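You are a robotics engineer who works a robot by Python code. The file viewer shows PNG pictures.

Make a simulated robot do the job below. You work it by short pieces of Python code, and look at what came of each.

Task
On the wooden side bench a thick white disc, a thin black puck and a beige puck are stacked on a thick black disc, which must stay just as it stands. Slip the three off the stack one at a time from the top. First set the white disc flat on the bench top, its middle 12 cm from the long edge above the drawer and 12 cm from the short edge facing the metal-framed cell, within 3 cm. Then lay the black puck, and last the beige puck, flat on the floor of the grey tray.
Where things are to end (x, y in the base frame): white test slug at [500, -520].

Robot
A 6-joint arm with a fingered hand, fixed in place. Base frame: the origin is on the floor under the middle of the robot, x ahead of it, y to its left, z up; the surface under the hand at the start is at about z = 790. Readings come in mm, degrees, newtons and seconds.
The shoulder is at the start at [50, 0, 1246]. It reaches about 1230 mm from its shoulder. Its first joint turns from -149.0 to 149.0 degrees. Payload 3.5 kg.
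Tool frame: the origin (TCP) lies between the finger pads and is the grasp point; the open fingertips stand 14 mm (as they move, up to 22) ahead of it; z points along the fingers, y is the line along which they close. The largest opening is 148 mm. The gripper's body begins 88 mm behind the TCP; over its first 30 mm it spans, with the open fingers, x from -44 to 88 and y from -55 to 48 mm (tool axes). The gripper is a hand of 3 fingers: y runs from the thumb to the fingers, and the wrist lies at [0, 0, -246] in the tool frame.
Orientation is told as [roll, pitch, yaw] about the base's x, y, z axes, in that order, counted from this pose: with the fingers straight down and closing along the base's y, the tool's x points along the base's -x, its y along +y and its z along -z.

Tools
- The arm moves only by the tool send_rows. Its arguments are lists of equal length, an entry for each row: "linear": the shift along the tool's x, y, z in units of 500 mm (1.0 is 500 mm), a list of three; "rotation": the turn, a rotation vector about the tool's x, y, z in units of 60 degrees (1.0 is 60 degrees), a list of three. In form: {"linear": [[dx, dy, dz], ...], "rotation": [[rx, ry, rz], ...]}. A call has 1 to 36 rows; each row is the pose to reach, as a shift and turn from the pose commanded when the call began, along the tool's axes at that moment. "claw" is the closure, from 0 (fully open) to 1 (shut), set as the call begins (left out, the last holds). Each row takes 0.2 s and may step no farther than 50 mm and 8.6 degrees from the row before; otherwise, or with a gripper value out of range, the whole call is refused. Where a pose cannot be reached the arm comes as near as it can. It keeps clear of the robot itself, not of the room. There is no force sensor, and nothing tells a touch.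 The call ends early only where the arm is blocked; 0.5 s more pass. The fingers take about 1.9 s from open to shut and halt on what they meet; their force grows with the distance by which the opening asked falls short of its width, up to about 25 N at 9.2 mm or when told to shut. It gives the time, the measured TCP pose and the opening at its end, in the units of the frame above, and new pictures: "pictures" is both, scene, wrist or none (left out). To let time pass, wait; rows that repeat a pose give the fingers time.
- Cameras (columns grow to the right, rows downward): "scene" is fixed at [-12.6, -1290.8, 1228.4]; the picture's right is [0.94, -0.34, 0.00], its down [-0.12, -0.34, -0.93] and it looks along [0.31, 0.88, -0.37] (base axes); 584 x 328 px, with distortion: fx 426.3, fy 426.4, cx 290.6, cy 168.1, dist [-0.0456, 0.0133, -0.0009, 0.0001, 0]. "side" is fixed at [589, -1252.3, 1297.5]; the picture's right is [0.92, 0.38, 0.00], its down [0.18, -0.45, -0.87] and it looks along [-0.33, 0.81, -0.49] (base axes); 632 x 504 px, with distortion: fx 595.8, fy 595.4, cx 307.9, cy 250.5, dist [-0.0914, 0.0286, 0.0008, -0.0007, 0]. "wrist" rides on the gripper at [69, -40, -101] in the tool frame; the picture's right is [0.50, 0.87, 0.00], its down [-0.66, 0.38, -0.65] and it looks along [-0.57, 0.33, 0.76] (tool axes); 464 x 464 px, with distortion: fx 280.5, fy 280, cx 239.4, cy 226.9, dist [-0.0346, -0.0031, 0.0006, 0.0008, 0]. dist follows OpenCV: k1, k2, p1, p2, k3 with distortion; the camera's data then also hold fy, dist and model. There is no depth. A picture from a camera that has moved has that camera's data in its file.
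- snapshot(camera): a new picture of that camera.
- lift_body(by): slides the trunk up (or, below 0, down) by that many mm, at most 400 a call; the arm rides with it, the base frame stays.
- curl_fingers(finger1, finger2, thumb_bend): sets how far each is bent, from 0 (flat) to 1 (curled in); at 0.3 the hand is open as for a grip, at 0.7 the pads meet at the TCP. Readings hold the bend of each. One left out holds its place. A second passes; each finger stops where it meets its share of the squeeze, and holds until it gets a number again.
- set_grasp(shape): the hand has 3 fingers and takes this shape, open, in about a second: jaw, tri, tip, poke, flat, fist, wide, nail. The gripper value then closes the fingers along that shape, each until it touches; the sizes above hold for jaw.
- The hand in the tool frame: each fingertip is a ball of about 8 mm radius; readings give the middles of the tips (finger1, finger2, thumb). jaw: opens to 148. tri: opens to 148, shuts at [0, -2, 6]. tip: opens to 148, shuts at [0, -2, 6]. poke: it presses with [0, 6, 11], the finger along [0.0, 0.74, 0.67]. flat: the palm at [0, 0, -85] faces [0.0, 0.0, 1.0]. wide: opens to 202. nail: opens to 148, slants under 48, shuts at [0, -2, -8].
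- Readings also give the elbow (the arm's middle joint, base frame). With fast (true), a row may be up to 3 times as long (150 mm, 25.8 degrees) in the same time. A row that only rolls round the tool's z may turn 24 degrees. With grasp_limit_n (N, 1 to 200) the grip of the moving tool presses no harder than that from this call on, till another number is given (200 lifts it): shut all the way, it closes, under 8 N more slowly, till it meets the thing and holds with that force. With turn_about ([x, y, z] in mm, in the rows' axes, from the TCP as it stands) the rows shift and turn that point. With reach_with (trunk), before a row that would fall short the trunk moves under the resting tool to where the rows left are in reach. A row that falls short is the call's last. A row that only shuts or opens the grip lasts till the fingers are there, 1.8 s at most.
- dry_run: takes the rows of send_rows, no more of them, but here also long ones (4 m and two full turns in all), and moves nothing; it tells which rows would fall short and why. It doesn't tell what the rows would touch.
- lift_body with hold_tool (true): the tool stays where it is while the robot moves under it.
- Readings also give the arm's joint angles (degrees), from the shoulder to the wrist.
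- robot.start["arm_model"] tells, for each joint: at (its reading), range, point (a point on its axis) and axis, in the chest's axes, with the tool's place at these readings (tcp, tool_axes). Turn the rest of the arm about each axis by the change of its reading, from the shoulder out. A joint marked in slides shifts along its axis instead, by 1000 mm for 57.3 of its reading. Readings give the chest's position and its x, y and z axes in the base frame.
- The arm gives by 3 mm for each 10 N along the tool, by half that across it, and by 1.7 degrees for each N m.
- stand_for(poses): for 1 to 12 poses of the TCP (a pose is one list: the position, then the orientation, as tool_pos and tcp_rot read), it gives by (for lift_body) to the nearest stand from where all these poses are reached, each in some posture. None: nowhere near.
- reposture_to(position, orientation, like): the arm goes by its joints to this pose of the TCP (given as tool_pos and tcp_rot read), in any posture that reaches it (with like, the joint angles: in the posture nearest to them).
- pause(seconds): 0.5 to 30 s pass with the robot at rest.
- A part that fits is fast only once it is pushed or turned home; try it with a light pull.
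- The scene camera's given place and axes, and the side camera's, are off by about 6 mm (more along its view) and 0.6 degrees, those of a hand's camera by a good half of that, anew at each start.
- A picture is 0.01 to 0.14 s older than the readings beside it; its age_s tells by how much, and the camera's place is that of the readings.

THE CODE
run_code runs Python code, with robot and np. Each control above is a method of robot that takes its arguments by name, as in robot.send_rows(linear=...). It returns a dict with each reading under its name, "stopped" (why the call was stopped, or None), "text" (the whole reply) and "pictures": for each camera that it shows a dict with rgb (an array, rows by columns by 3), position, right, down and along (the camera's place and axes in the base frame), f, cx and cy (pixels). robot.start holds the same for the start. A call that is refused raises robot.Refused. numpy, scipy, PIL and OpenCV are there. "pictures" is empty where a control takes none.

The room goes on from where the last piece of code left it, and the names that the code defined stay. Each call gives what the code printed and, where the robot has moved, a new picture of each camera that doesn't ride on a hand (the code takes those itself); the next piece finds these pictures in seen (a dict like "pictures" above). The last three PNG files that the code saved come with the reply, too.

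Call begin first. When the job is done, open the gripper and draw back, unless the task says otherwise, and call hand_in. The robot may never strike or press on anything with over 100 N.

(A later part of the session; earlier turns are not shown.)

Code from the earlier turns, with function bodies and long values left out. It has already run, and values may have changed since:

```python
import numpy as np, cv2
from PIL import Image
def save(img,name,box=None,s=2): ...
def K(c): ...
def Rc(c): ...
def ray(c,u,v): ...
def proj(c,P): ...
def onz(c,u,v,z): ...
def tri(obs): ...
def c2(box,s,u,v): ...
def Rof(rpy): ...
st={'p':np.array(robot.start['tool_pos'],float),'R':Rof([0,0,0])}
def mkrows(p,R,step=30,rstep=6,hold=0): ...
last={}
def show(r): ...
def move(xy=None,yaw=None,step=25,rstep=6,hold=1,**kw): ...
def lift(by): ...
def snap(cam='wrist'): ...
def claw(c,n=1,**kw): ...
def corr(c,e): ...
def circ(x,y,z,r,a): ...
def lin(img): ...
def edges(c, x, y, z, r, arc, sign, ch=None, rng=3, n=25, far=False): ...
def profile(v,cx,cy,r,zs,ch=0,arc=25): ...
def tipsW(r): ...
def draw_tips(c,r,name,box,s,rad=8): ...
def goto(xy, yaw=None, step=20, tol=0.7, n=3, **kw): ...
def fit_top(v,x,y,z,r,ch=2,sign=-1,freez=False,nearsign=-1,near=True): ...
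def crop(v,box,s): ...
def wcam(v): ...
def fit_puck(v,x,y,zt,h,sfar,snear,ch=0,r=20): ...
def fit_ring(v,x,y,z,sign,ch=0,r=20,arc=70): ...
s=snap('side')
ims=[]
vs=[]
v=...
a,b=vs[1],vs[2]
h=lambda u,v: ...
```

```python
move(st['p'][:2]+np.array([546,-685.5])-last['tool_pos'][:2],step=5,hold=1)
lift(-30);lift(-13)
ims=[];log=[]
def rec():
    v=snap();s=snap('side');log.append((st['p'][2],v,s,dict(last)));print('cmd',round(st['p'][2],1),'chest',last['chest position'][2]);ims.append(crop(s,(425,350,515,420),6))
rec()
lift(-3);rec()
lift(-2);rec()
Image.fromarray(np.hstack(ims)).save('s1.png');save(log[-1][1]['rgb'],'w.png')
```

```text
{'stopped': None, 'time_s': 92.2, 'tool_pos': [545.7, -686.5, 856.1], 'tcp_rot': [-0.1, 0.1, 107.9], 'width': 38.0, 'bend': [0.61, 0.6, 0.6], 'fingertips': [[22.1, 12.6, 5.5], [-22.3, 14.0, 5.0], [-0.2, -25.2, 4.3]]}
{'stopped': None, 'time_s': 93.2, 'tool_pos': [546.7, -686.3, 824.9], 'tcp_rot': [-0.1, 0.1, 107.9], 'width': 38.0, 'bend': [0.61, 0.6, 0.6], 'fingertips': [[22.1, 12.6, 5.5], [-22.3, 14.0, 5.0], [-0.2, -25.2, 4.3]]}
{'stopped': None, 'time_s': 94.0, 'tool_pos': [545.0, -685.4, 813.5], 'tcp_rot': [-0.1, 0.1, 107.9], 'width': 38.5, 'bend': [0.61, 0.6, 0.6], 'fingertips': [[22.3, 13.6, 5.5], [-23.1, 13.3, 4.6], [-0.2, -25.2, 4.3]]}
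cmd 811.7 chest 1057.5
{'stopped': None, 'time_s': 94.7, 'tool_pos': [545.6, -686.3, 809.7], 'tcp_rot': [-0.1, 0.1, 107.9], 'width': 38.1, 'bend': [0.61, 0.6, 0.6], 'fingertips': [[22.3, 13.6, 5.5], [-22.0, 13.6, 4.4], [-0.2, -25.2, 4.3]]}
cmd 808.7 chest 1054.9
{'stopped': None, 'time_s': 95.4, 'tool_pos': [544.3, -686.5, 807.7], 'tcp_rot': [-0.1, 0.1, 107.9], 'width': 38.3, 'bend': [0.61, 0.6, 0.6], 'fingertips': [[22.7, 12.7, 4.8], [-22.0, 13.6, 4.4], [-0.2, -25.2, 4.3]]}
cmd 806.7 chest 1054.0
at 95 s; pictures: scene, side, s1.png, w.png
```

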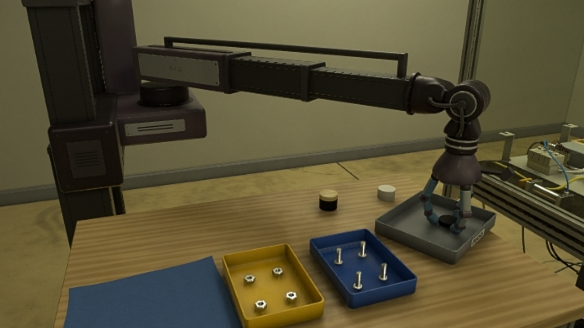

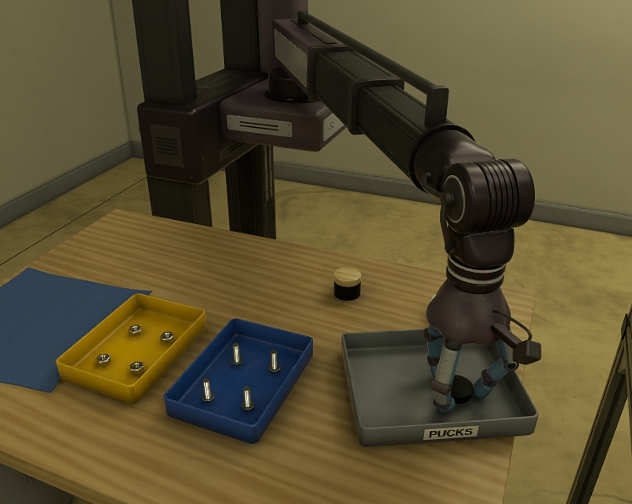

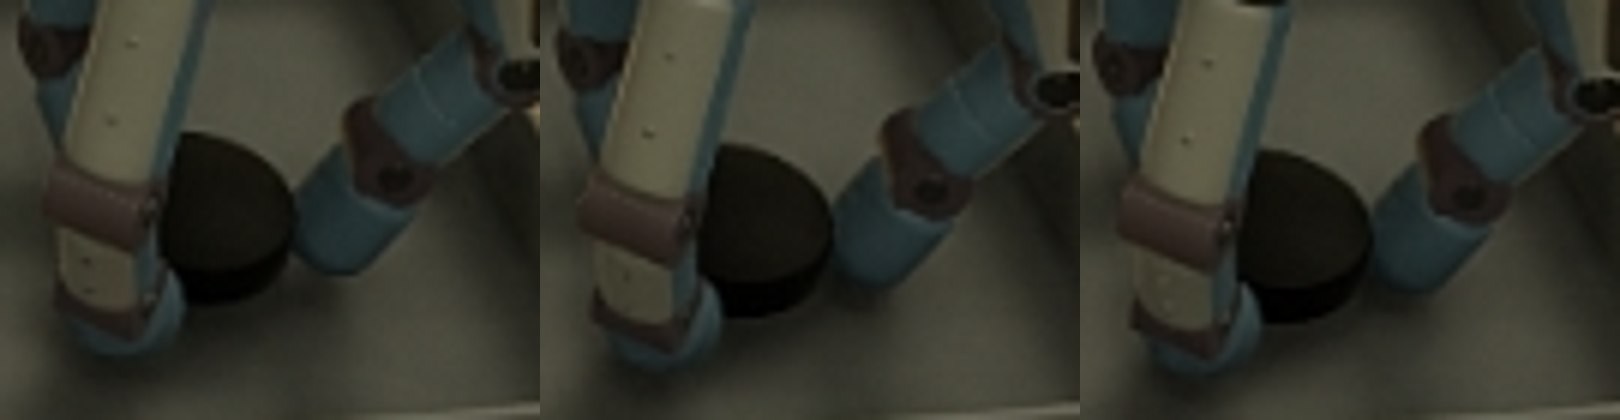

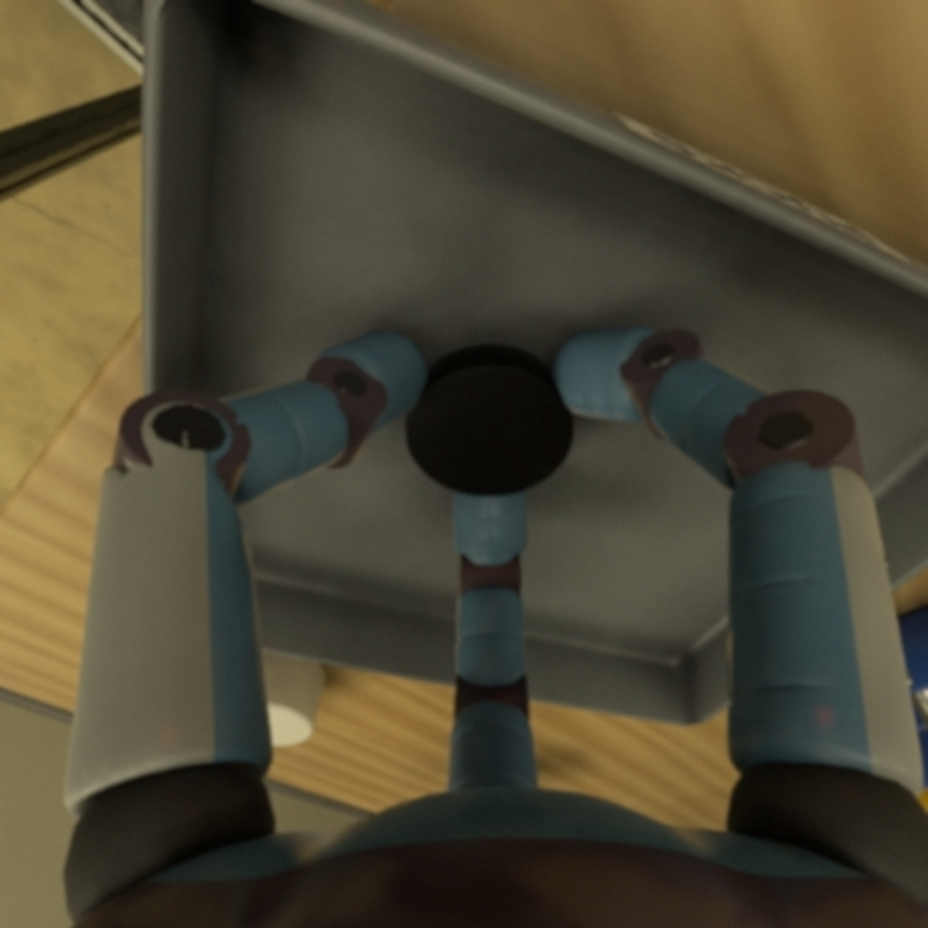

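```python
def shift(a,b,box):
    A=cv2.cvtColor(a['rgb'],cv2.COLOR_RGB2GRAY).astype(np.float32);B=cv2.cvtColor(b['rgb'],cv2.COLOR_RGB2GRAY).astype(np.float32)
    T=A[box[1]:box[3],box[0]:box[2]];W=np.array([[1,0,box[0]],[0,1,box[1]]],np.float32)
    _,W=cv2.findTransformECC(T,B,W,cv2.MOTION_TRANSLATION,(3,100,1e-5),None,3)
    return W[:,2]-box[:2]
def rep(i,bp=(440,372,492,402)):
    print(round(log[i][0]-log[i-1][0],1),'puck',shift(log[i-1][2],log[i][2],bp),'wrist',shift(log[i-1][2],log[i][2],(450,170,530,280)),'in hand',shift(log[i-1][1],log[i][1],(170,160,320,280)))
rep(1);rep(2)
lift(-1.5);rec();rep(3)
save(log[-1][2]['rgb'],'s1.png',(425,350,515,420),10)
```

```text
-3.0 puck [-0.34  2.18] wrist [-0.56  2.71] in hand [0.04 0.14]
-2.0 puck [-0.21  0.99] wrist [-0.36  1.22] in hand [0.02 0.04]
{'stopped': None, 'time_s': 96.3, 'tool_pos': [543.5, -685.6, 807.6], 'tcp_rot': [-0.2, 0.2, 107.8], 'width': 40.1, 'bend': [0.61, 0.61, 0.6], 'fingertips': [[22.7, 12.7, 4.8], [-22.5, 13.1, 4.7], [-0.2, -25.2, 4.3]]}
cmd 805.2 chest 1051.8
-1.5 puck [-0.4  -0.16] wrist [-0.91  0.05] in hand [-0.32  0.09]
at 96 s; pictures: scene, side, s1.png
```

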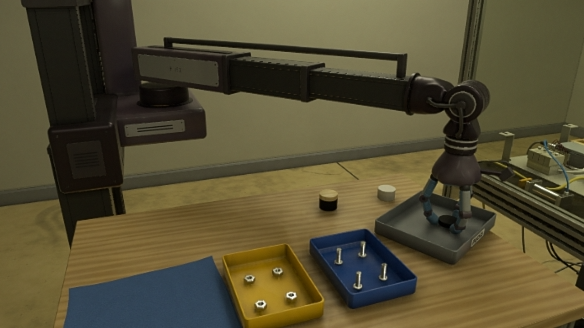

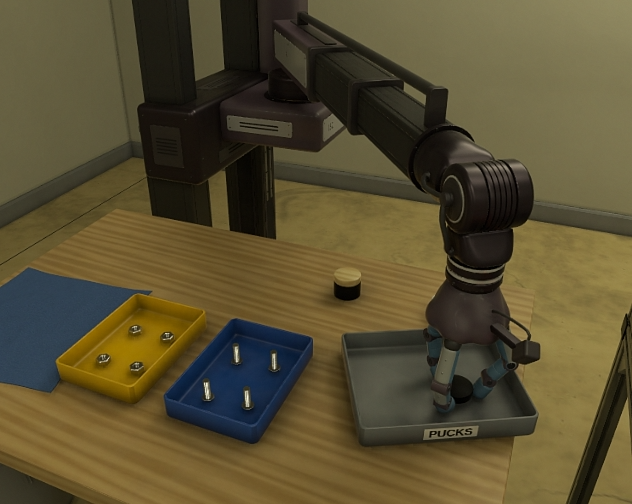

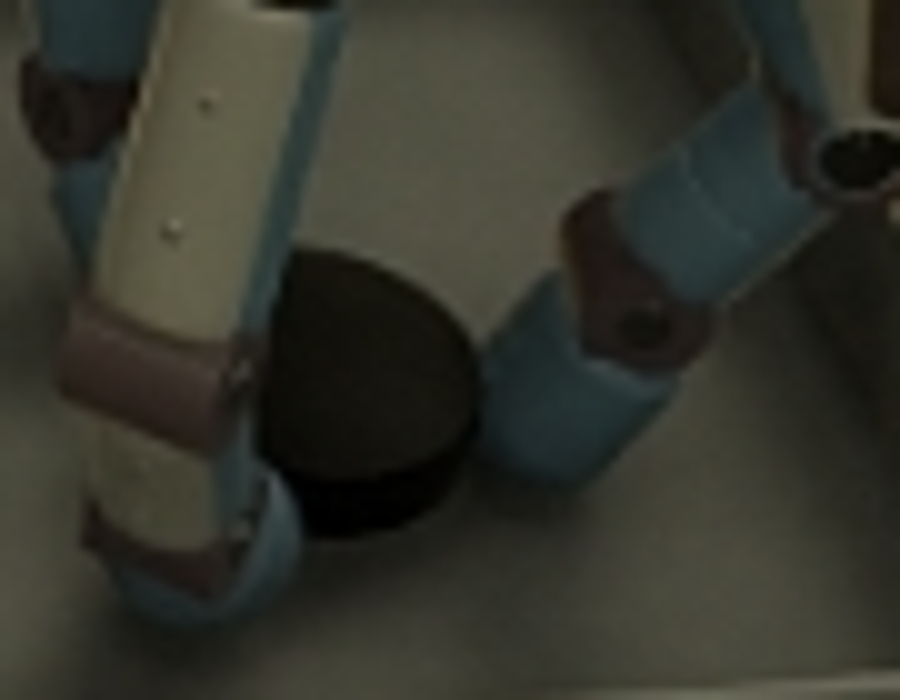

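```python
lift(2.3)
claw(0.73,n=2);claw(0.70,n=2);claw(0.65,n=2)
v=snap();save(v['rgb'],'w0.png',(150,110,350,310),4)
lift(50)
v=snap();save(v['rgb'],'w.png')
s=snap('side');save(s['rgb'],'s1.png',(330,250,550,450),4)
```

```text
{'stopped': None, 'time_s': 97.0, 'tool_pos': [544.0, -685.9, 808.0], 'tcp_rot': [-0.1, -0.1, 107.8], 'width': 39.2, 'bend': [0.61, 0.61, 0.6], 'fingertips': [[22.4, 12.0, 5.0], [-22.5, 13.1, 4.7], [-0.2, -25.2, 4.3]]}
{'stopped': None, 'time_s': 98.0, 'tool_pos': [545.4, -685.6, 807.7], 'tcp_rot': [-0.1, 0.0, 107.8], 'width': 40.2, 'bend': [0.6, 0.6, 0.59], 'fingertips': [[23.5, 13.1, 4.5], [-23.3, 14.4, 5.4], [-0.3, -26.9, 6.2]]}
{'stopped': None, 'time_s': 99.1, 'tool_pos': [545.4, -685.8, 807.5], 'tcp_rot': [-0.2, 0.2, 107.9], 'width': 45.7, 'bend': [0.6, 0.6, 0.58], 'fingertips': [[23.7, 13.1, 3.4], [-23.8, 13.8, 3.4], [0.2, -28.6, 4.7]]}
{'stopped': None, 'time_s': 99.8, 'tool_pos': [545.3, -685.7, 807.7], 'tcp_rot': [-0.2, 0.2, 107.9], 'width': 52.6, 'bend': [0.57, 0.56, 0.56], 'fingertips': [[28.9, 16.5, 4.4], [-28.7, 16.9, 5.3], [1.0, -33.2, 5.7]]}
{'stopped': None, 'time_s': 101.0, 'tool_pos': [545.3, -686.3, 859.5], 'tcp_rot': [-0.2, 0.2, 107.9], 'width': 52.4, 'bend': [0.56, 0.55, 0.56], 'fingertips': [[28.9, 16.5, 4.4], [-30.0, 18.7, 5.8], [1.0, -33.2, 5.7]]}
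at 101 s; pictures: scene, side, w0.png, w.png, s1.png
```

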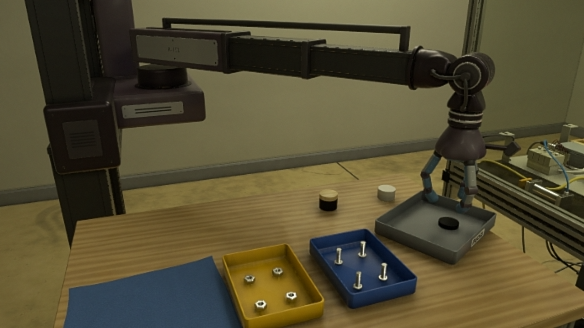

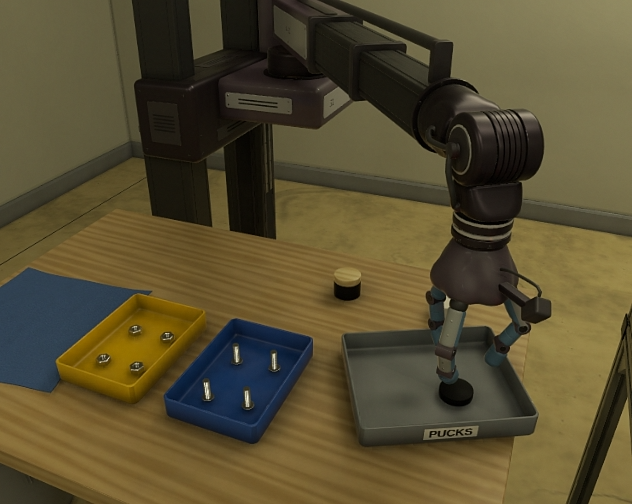

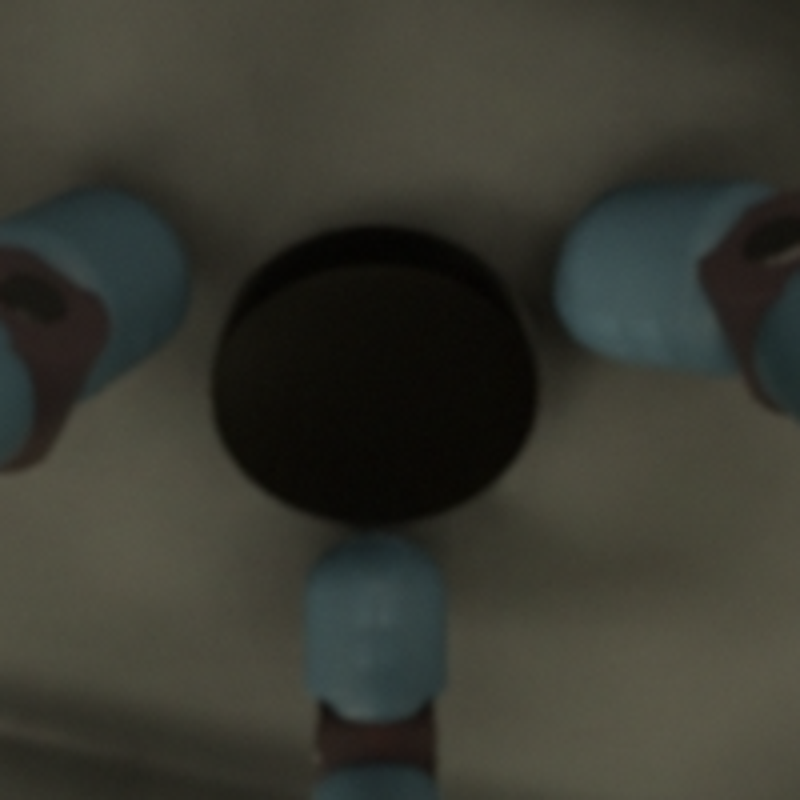

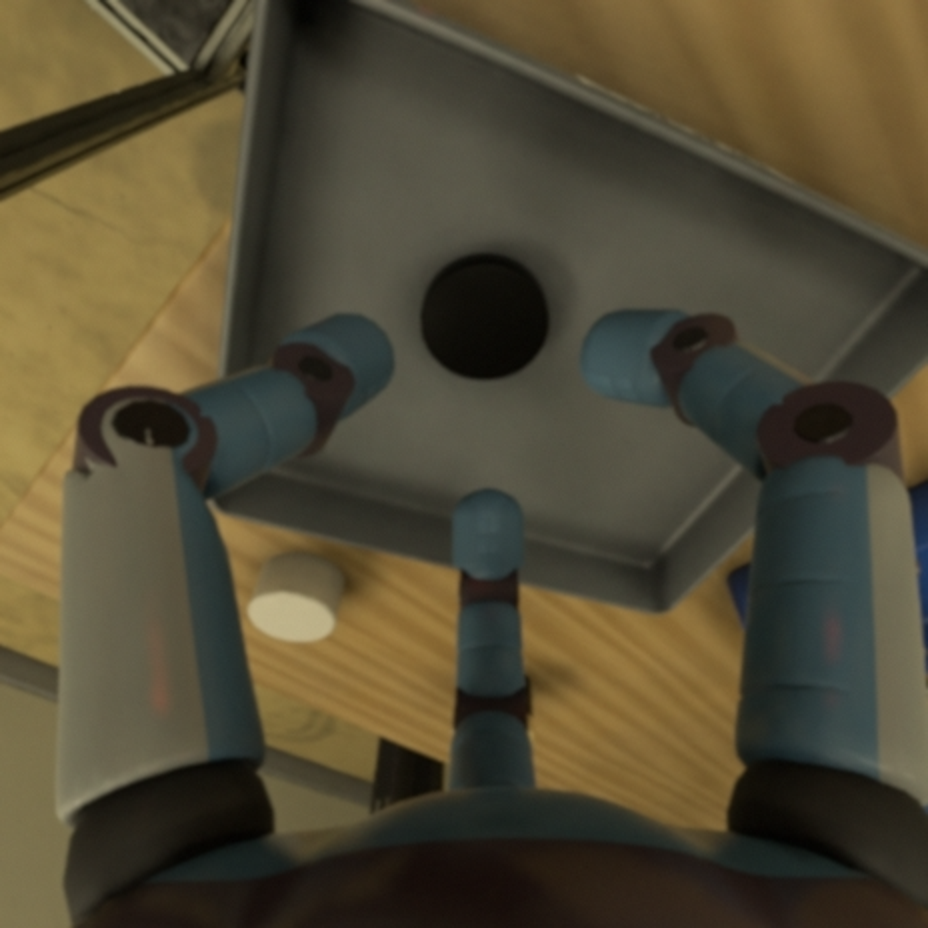

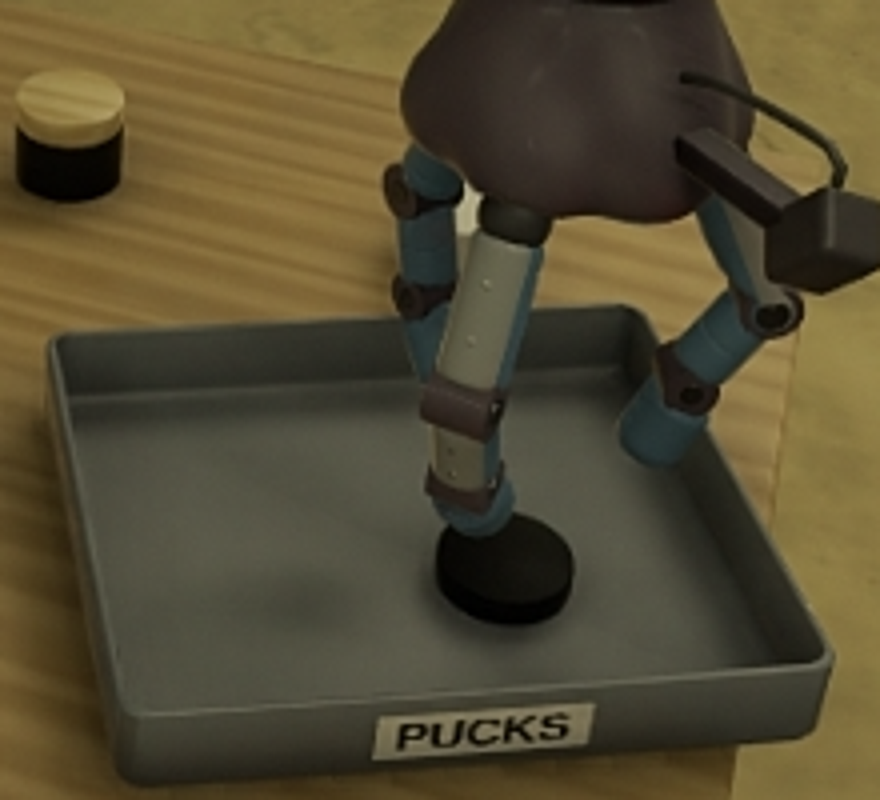

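```python
move(st['p'][:2]+np.array([350,-520.3])-last['tool_pos'][:2],step=20,hold=2)
lift(-15)
v=snap();fit_ring(v,350,-520,811.5,-1,r=20.3);off=fit_ring(v,350,-520,786.7,1,r=19.7);print(st['p'],last['chest position'])
save(v['rgb'],'w.png',(150,100,350,300),4)
```

```text
{'stopped': None, 'time_s': 104.0, 'tool_pos': [349.7, -520.3, 858.7], 'tcp_rot': [-0.2, 0.2, 107.9], 'width': 52.4, 'bend': [0.56, 0.55, 0.56], 'fingertips': [[28.9, 16.5, 4.4], [-30.0, 18.7, 5.8], [1.0, -33.2, 5.7]]}
{'stopped': None, 'time_s': 104.8, 'tool_pos': [349.6, -520.8, 843.4], 'tcp_rot': [-0.2, 0.2, 107.9], 'width': 52.4, 'bend': [0.56, 0.55, 0.56], 'fingertips': [[28.9, 16.5, 4.4], [-30.0, 18.7, 5.8], [1.0, -33.2, 5.7]]}
ring 811.5 [ 349.66 -521.45] res 0.17 offset [ 0.06 -0.65]
ring 786.7 [ 350.15 -521.62] res 0.29 offset [ 0.55 -0.82]
[ 350.94 -520.31  842.5 ] [0.1, 0.4, 1089.9]
at 105 s; pictures: scene, side, w.png
```

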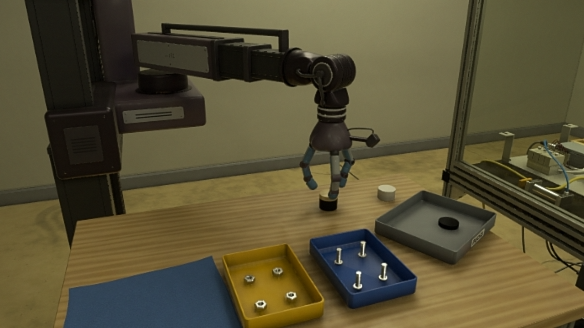

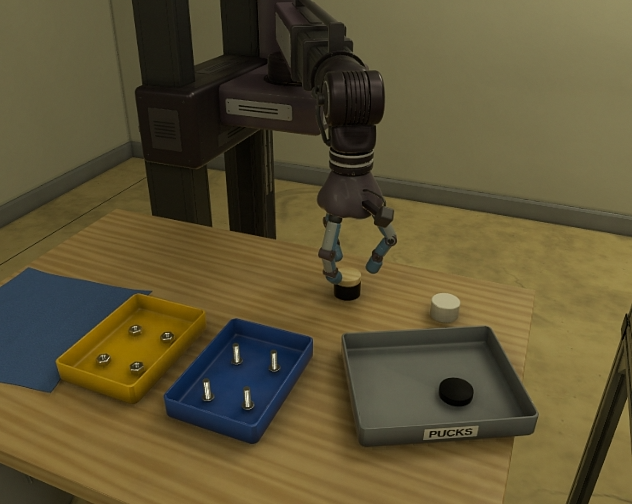

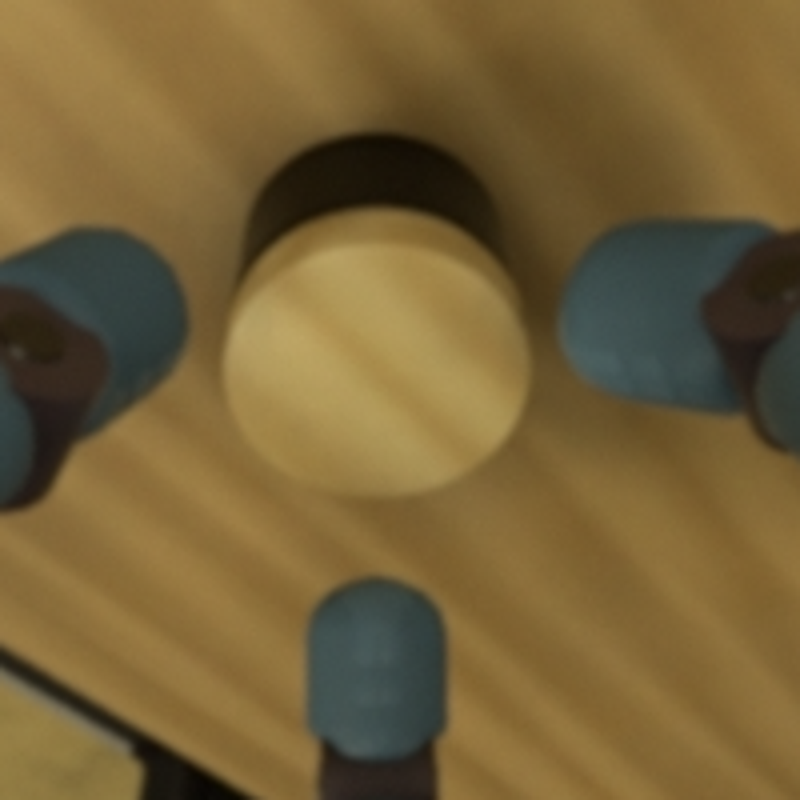

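```python
lift(825.6-st['p'][2]);print(last['chest position'])
v=snap();fit_ring(v,350,-520,811.5,-1,r=20.3);off=fit_ring(v,350,-520,786.7,1,r=19.7)
save(v['rgb'],'w.png',(150,110,350,310),4)
s=snap('side');save(s['rgb'],'s1.png',(310,235,390,315),11)
```

```text
{'stopped': None, 'time_s': 105.7, 'tool_pos': [350.0, -521.0, 827.4], 'tcp_rot': [-0.2, 0.2, 107.9], 'width': 52.4, 'bend': [0.56, 0.55, 0.56], 'fingertips': [[28.9, 16.5, 4.4], [-30.0, 18.7, 5.8], [1.0, -33.2, 5.7]]}
[0.2, -1.1, 1073.3]
ring 811.5 [ 349.82 -521.39] res 0.19 offset [-0.18 -0.39]
ring 786.7 [ 350.39 -521.54] res 0.33 offset [ 0.39 -0.54]
at 106 s; pictures: scene, side, w.png, s1.png
```

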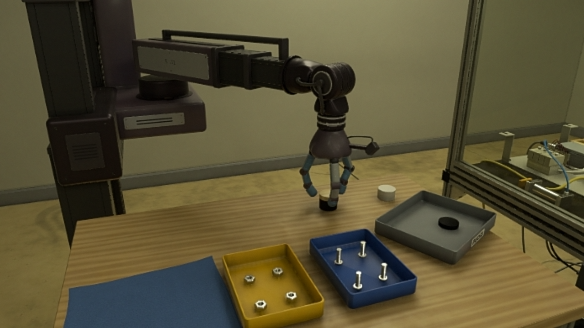

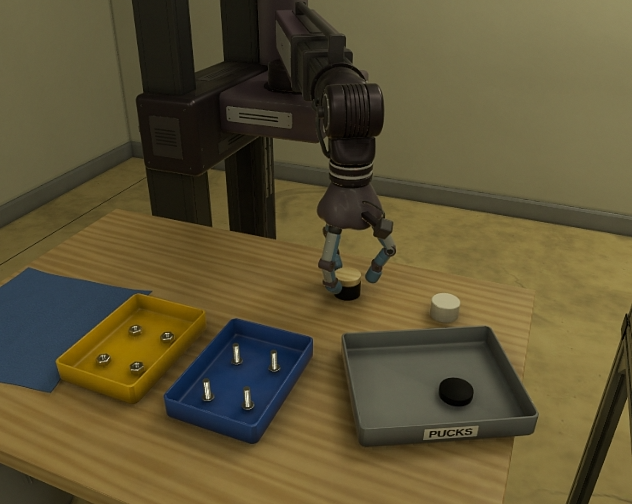

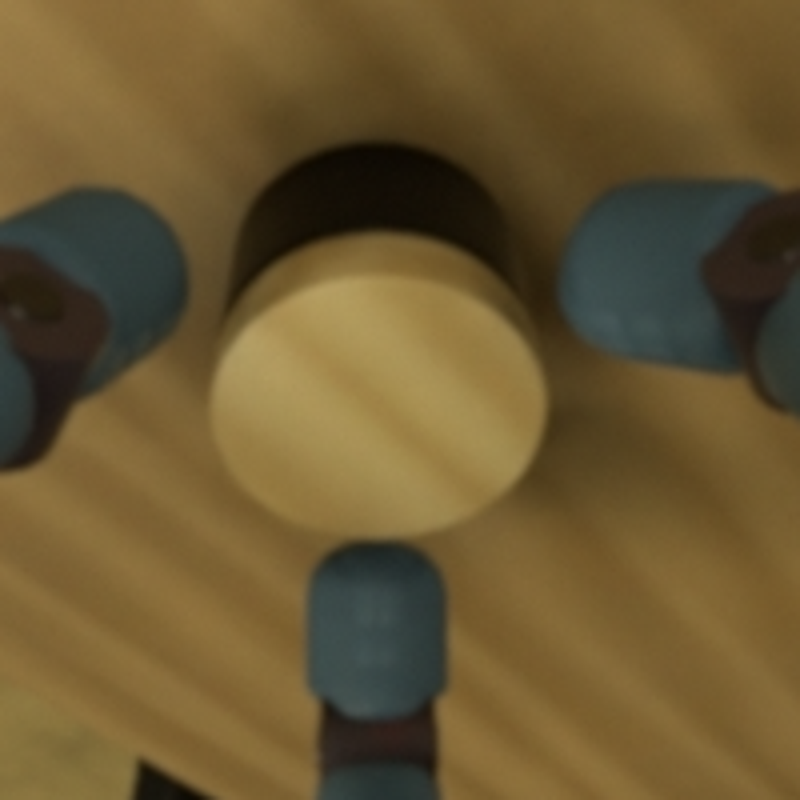

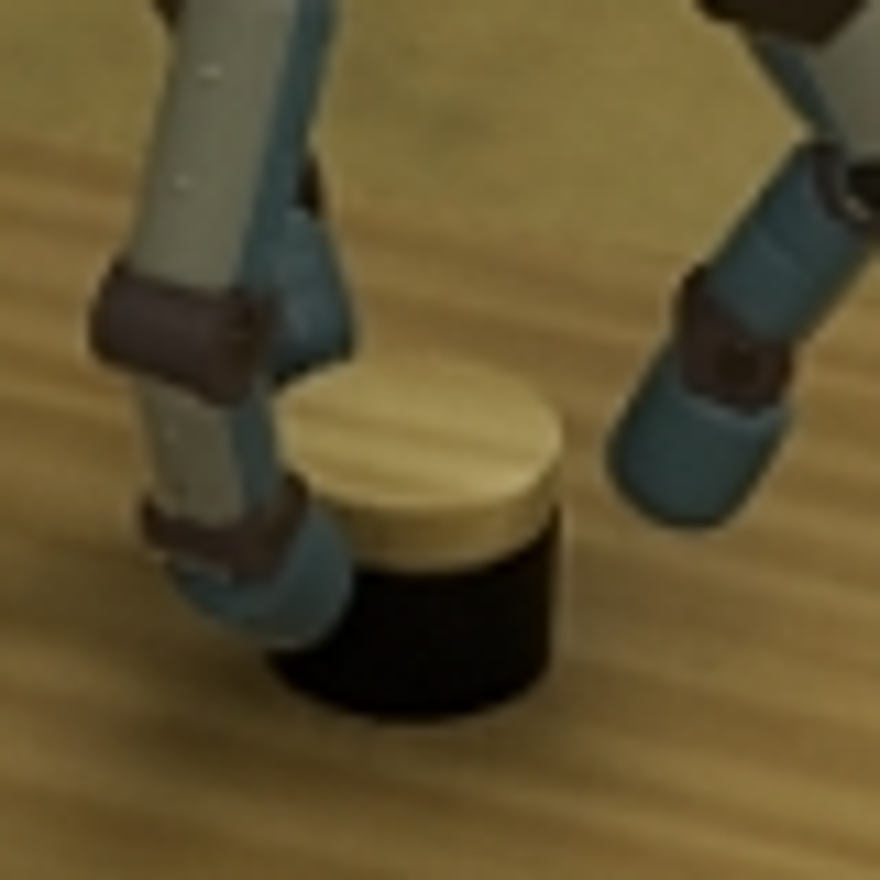

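```python
lift(-0.8)
ims=[]
claw(0.70,n=3,grasp_limit_n=4);v=snap();ims.append(crop(v,(170,125,320,285),4))
claw(0.735,n=3);v=snap();ims.append(crop(v,(170,125,320,285),4))
s=snap('side');save(s['rgb'],'s0.png',(310,235,390,315),11)
lift(2.5);v=snap();ims.append(crop(v,(170,125,320,285),4))
Image.fromarray(np.hstack(ims)).save('w.png')
s=snap('side');save(s['rgb'],'s1.png',(310,235,390,315),11)
```

```text
{'stopped': None, 'time_s': 106.3, 'tool_pos': [348.9, -518.7, 826.4], 'tcp_rot': [-0.2, 0.2, 107.9], 'width': 52.4, 'bend': [0.56, 0.55, 0.56], 'fingertips': [[28.9, 16.5, 4.4], [-30.0, 18.7, 5.8], [1.0, -33.2, 5.7]]}
{'stopped': None, 'time_s': 107.7, 'tool_pos': [348.9, -518.7, 826.4], 'tcp_rot': [-0.2, 0.2, 107.9], 'width': 45.2, 'bend': [0.58, 0.58, 0.57], 'fingertips': [[26.4, 14.9, 5.8], [-26.0, 15.1, 6.2], [-0.3, -30.7, 6.0]]}
{'stopped': None, 'time_s': 108.8, 'tool_pos': [348.9, -518.7, 826.4], 'tcp_rot': [-0.2, 0.2, 107.9], 'width': 40.6, 'bend': [0.6, 0.61, 0.59], 'fingertips': [[22.9, 12.8, 4.9], [-21.7, 13.5, 5.6], [0.1, -28.2, 4.5]]}
{'stopped': None, 'time_s': 109.5, 'tool_pos': [351.0, -520.2, 827.1], 'tcp_rot': [-0.2, 0.2, 107.9], 'width': 40.6, 'bend': [0.6, 0.61, 0.59], 'fingertips': [[22.9, 12.8, 4.9], [-21.7, 13.5, 5.6], [0.1, -28.2, 4.5]]}
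at 110 s; pictures: scene, side, s0.png, w.png, s1.png
```

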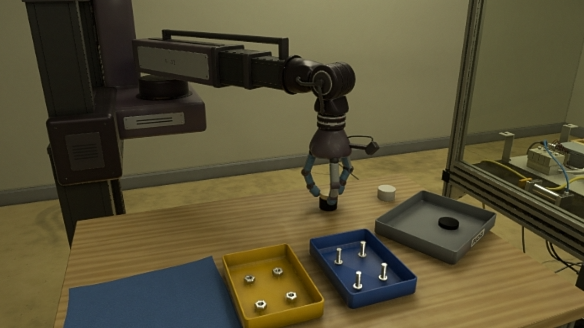

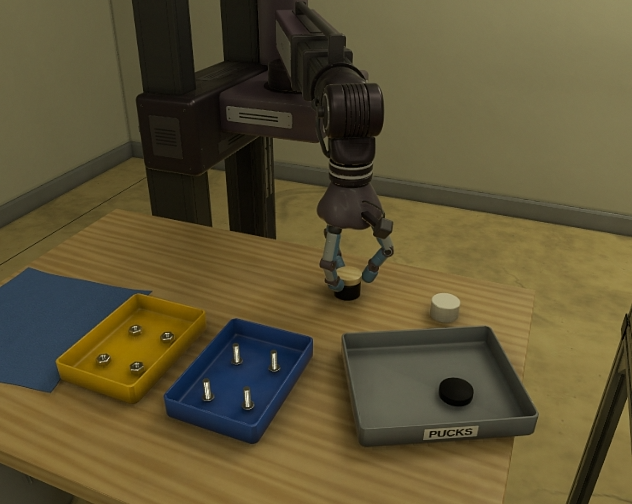

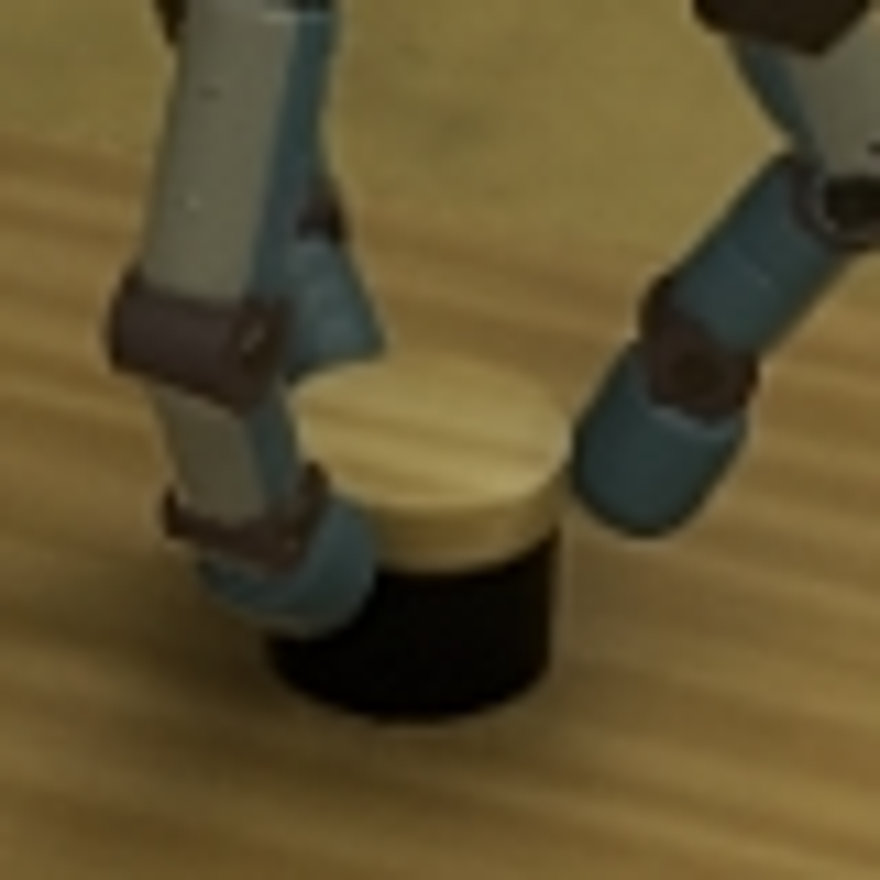

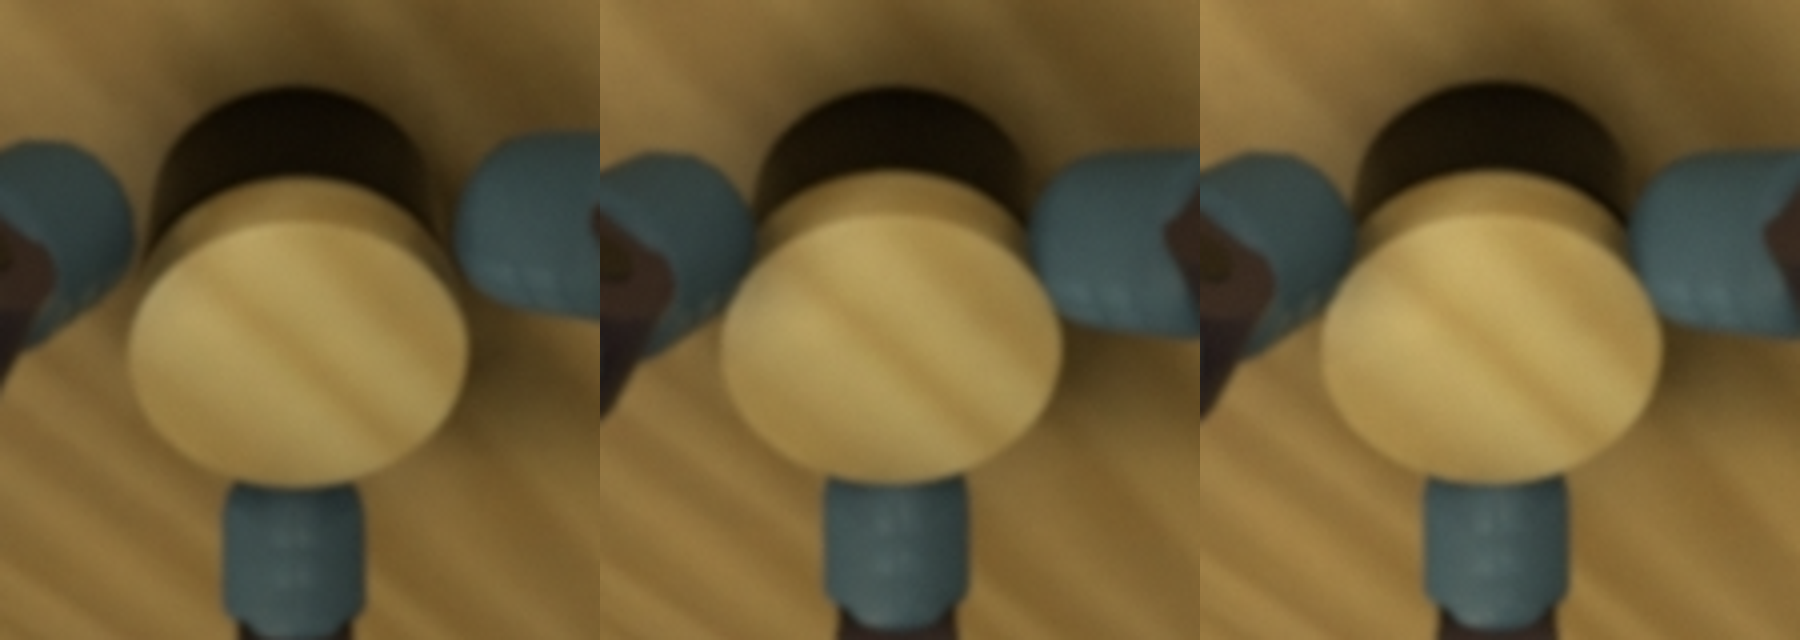

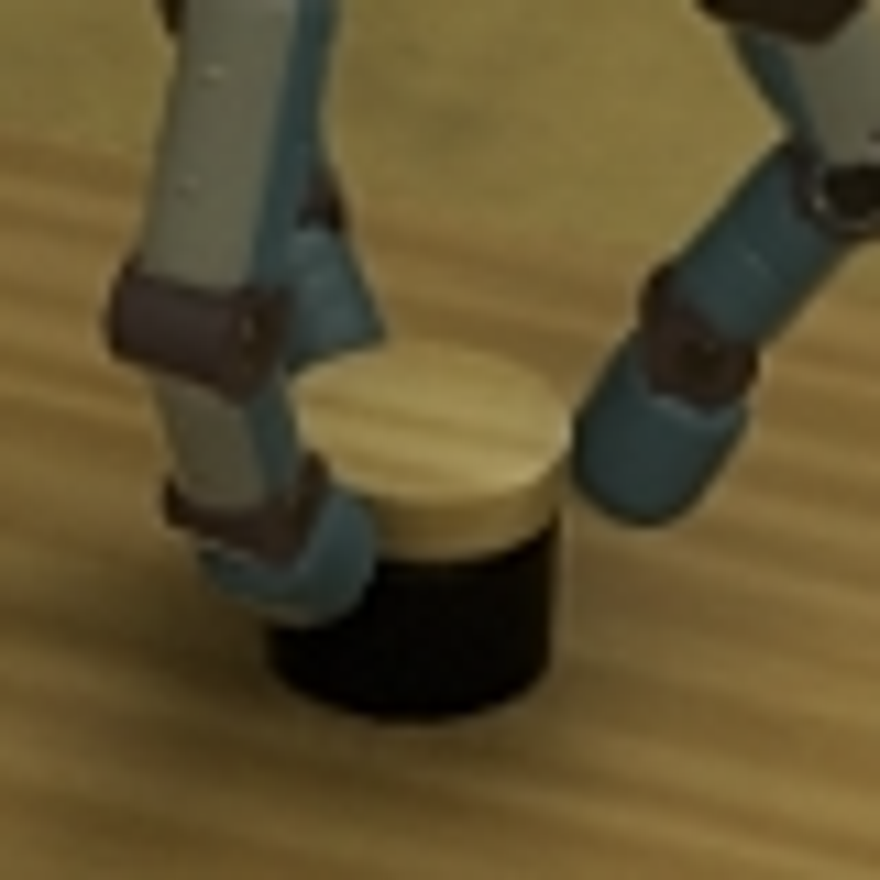

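```python
ims=[]
lift(1.5)
claw(0.77,n=3,grasp_limit_n=200);v=snap();ims.append(crop(v,(170,115,320,285),4))
lift(5);v=snap();ims.append(crop(v,(170,115,320,285),4))
if last['width']>36:
    lift(16);v=snap();ims.append(crop(v,(170,115,320,285),4))
Image.fromarray(np.hstack(ims)).save('w.png')
s=snap('side');save(s['rgb'],'s1.png',(310,235,390,315),11)
```

```text
{'stopped': None, 'time_s': 110.2, 'tool_pos': [350.1, -520.8, 830.4], 'tcp_rot': [-0.2, 0.2, 107.9], 'width': 40.6, 'bend': [0.6, 0.61, 0.59], 'fingertips': [[22.9, 12.8, 4.9], [-21.7, 13.5, 5.6], [0.1, -28.2, 4.5]]}
{'stopped': None, 'time_s': 111.2, 'tool_pos': [350.1, -520.8, 830.4], 'tcp_rot': [-0.2, 0.2, 107.9], 'width': 39.4, 'bend': [0.61, 0.61, 0.59], 'fingertips': [[22.2, 13.2, 5.6], [-20.7, 12.4, 4.6], [-0.2, -27.0, 5.4]]}
{'stopped': None, 'time_s': 111.9, 'tool_pos': [350.8, -520.2, 836.5], 'tcp_rot': [-0.2, 0.2, 107.9], 'width': 39.4, 'bend': [0.61, 0.61, 0.59], 'fingertips': [[22.2, 13.2, 5.6], [-20.7, 12.4, 4.6], [-0.2, -27.0, 5.4]]}
{'stopped': None, 'time_s': 112.7, 'tool_pos': [350.6, -519.6, 850.1], 'tcp_rot': [-0.1, 0.2, 107.9], 'width': 39.4, 'bend': [0.61, 0.61, 0.59], 'fingertips': [[22.2, 13.2, 5.6], [-20.7, 12.4, 4.6], [-0.2, -27.0, 5.4]]}
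at 113 s; pictures: scene, side, w.png, s1.png
```

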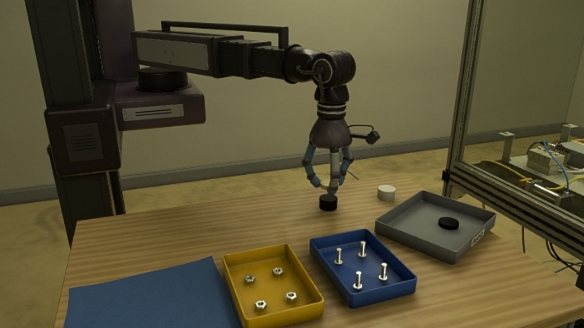

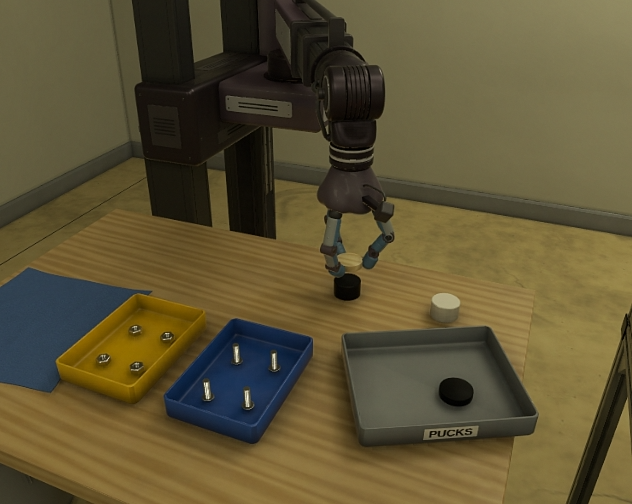

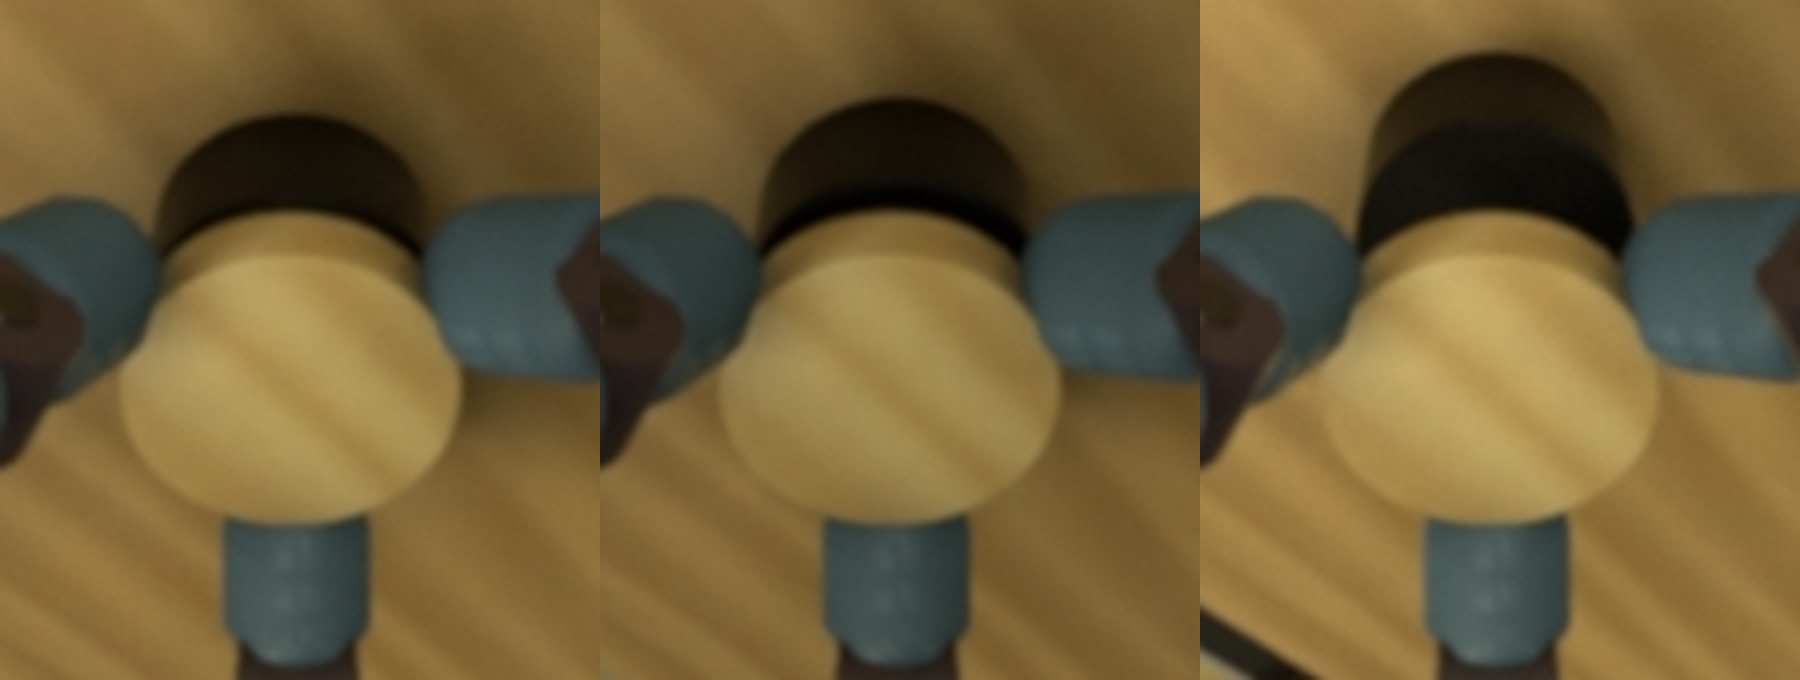

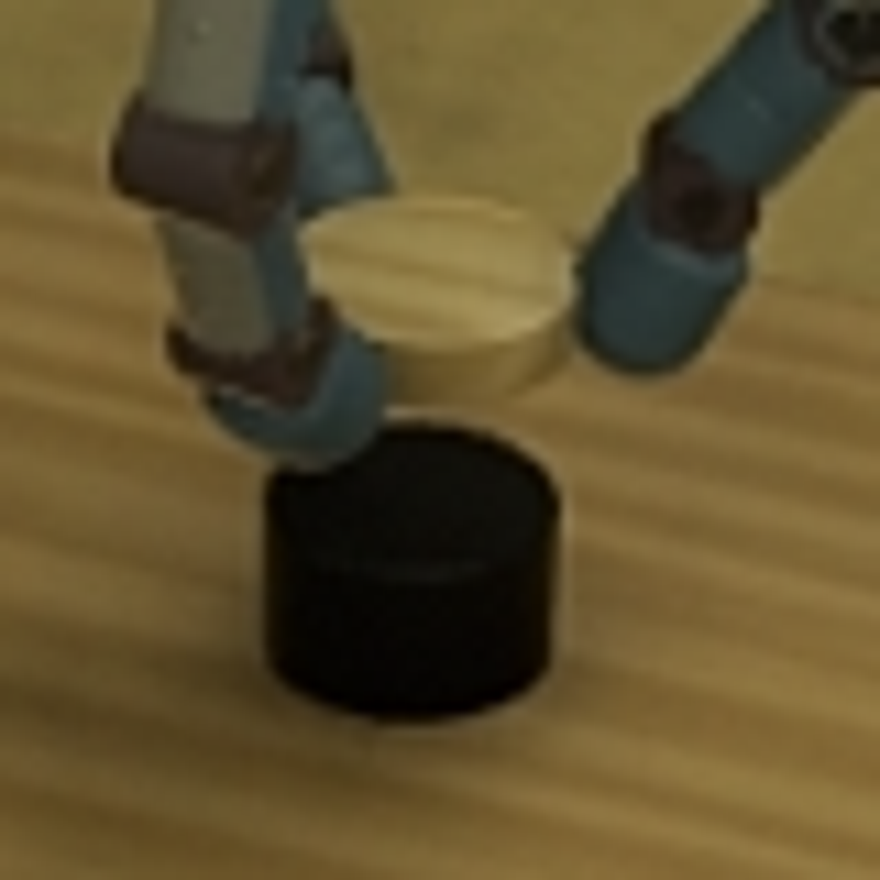

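```python
lift(5)
ok=True
for xy in ([410,-607],[473,-696]):
    move(st['p'][:2]+np.array(xy)-last['tool_pos'][:2],step=7,hold=1)
    if last['width']<36: print('LOST');ok=False;break
if ok:
    lift(825-st['p'][2])
v=snap();save(v['rgb'],'w.png')
s=snap('side');save(s['rgb'],'s1.png',(330,250,550,450),4)
```

```text
{'stopped': None, 'time_s': 113.5, 'tool_pos': [350.4, -519.6, 855.9], 'tcp_rot': [-0.2, 0.2, 107.9], 'width': 39.4, 'bend': [0.61, 0.61, 0.59], 'fingertips': [[22.2, 13.2, 5.6], [-20.7, 12.4, 4.6], [-0.2, -27.0, 5.4]]}
{'stopped': None, 'time_s': 117.1, 'tool_pos': [409.2, -606.4, 856.6], 'tcp_rot': [-0.2, 0.1, 107.9], 'width': 39.4, 'bend': [0.61, 0.61, 0.59], 'fingertips': [[22.2, 13.2, 5.6], [-20.7, 12.4, 4.6], [-0.2, -27.0, 5.4]]}
{'stopped': None, 'time_s': 120.8, 'tool_pos': [474.0, -698.1, 856.7], 'tcp_rot': [-0.2, 0.1, 107.9], 'width': 39.4, 'bend': [0.61, 0.61, 0.59], 'fingertips': [[22.2, 13.2, 5.6], [-20.7, 12.4, 4.6], [-0.2, -27.0, 5.4]]}
{'stopped': None, 'time_s': 121.7, 'tool_pos': [473.1, -697.6, 824.3], 'tcp_rot': [-0.2, 0.2, 107.9], 'width': 39.4, 'bend': [0.61, 0.61, 0.59], 'fingertips': [[22.2, 13.2, 5.6], [-20.7, 12.4, 4.6], [-0.2, -27.0, 5.4]]}
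at 122 s; pictures: scene, side, w.png, s1.png
```

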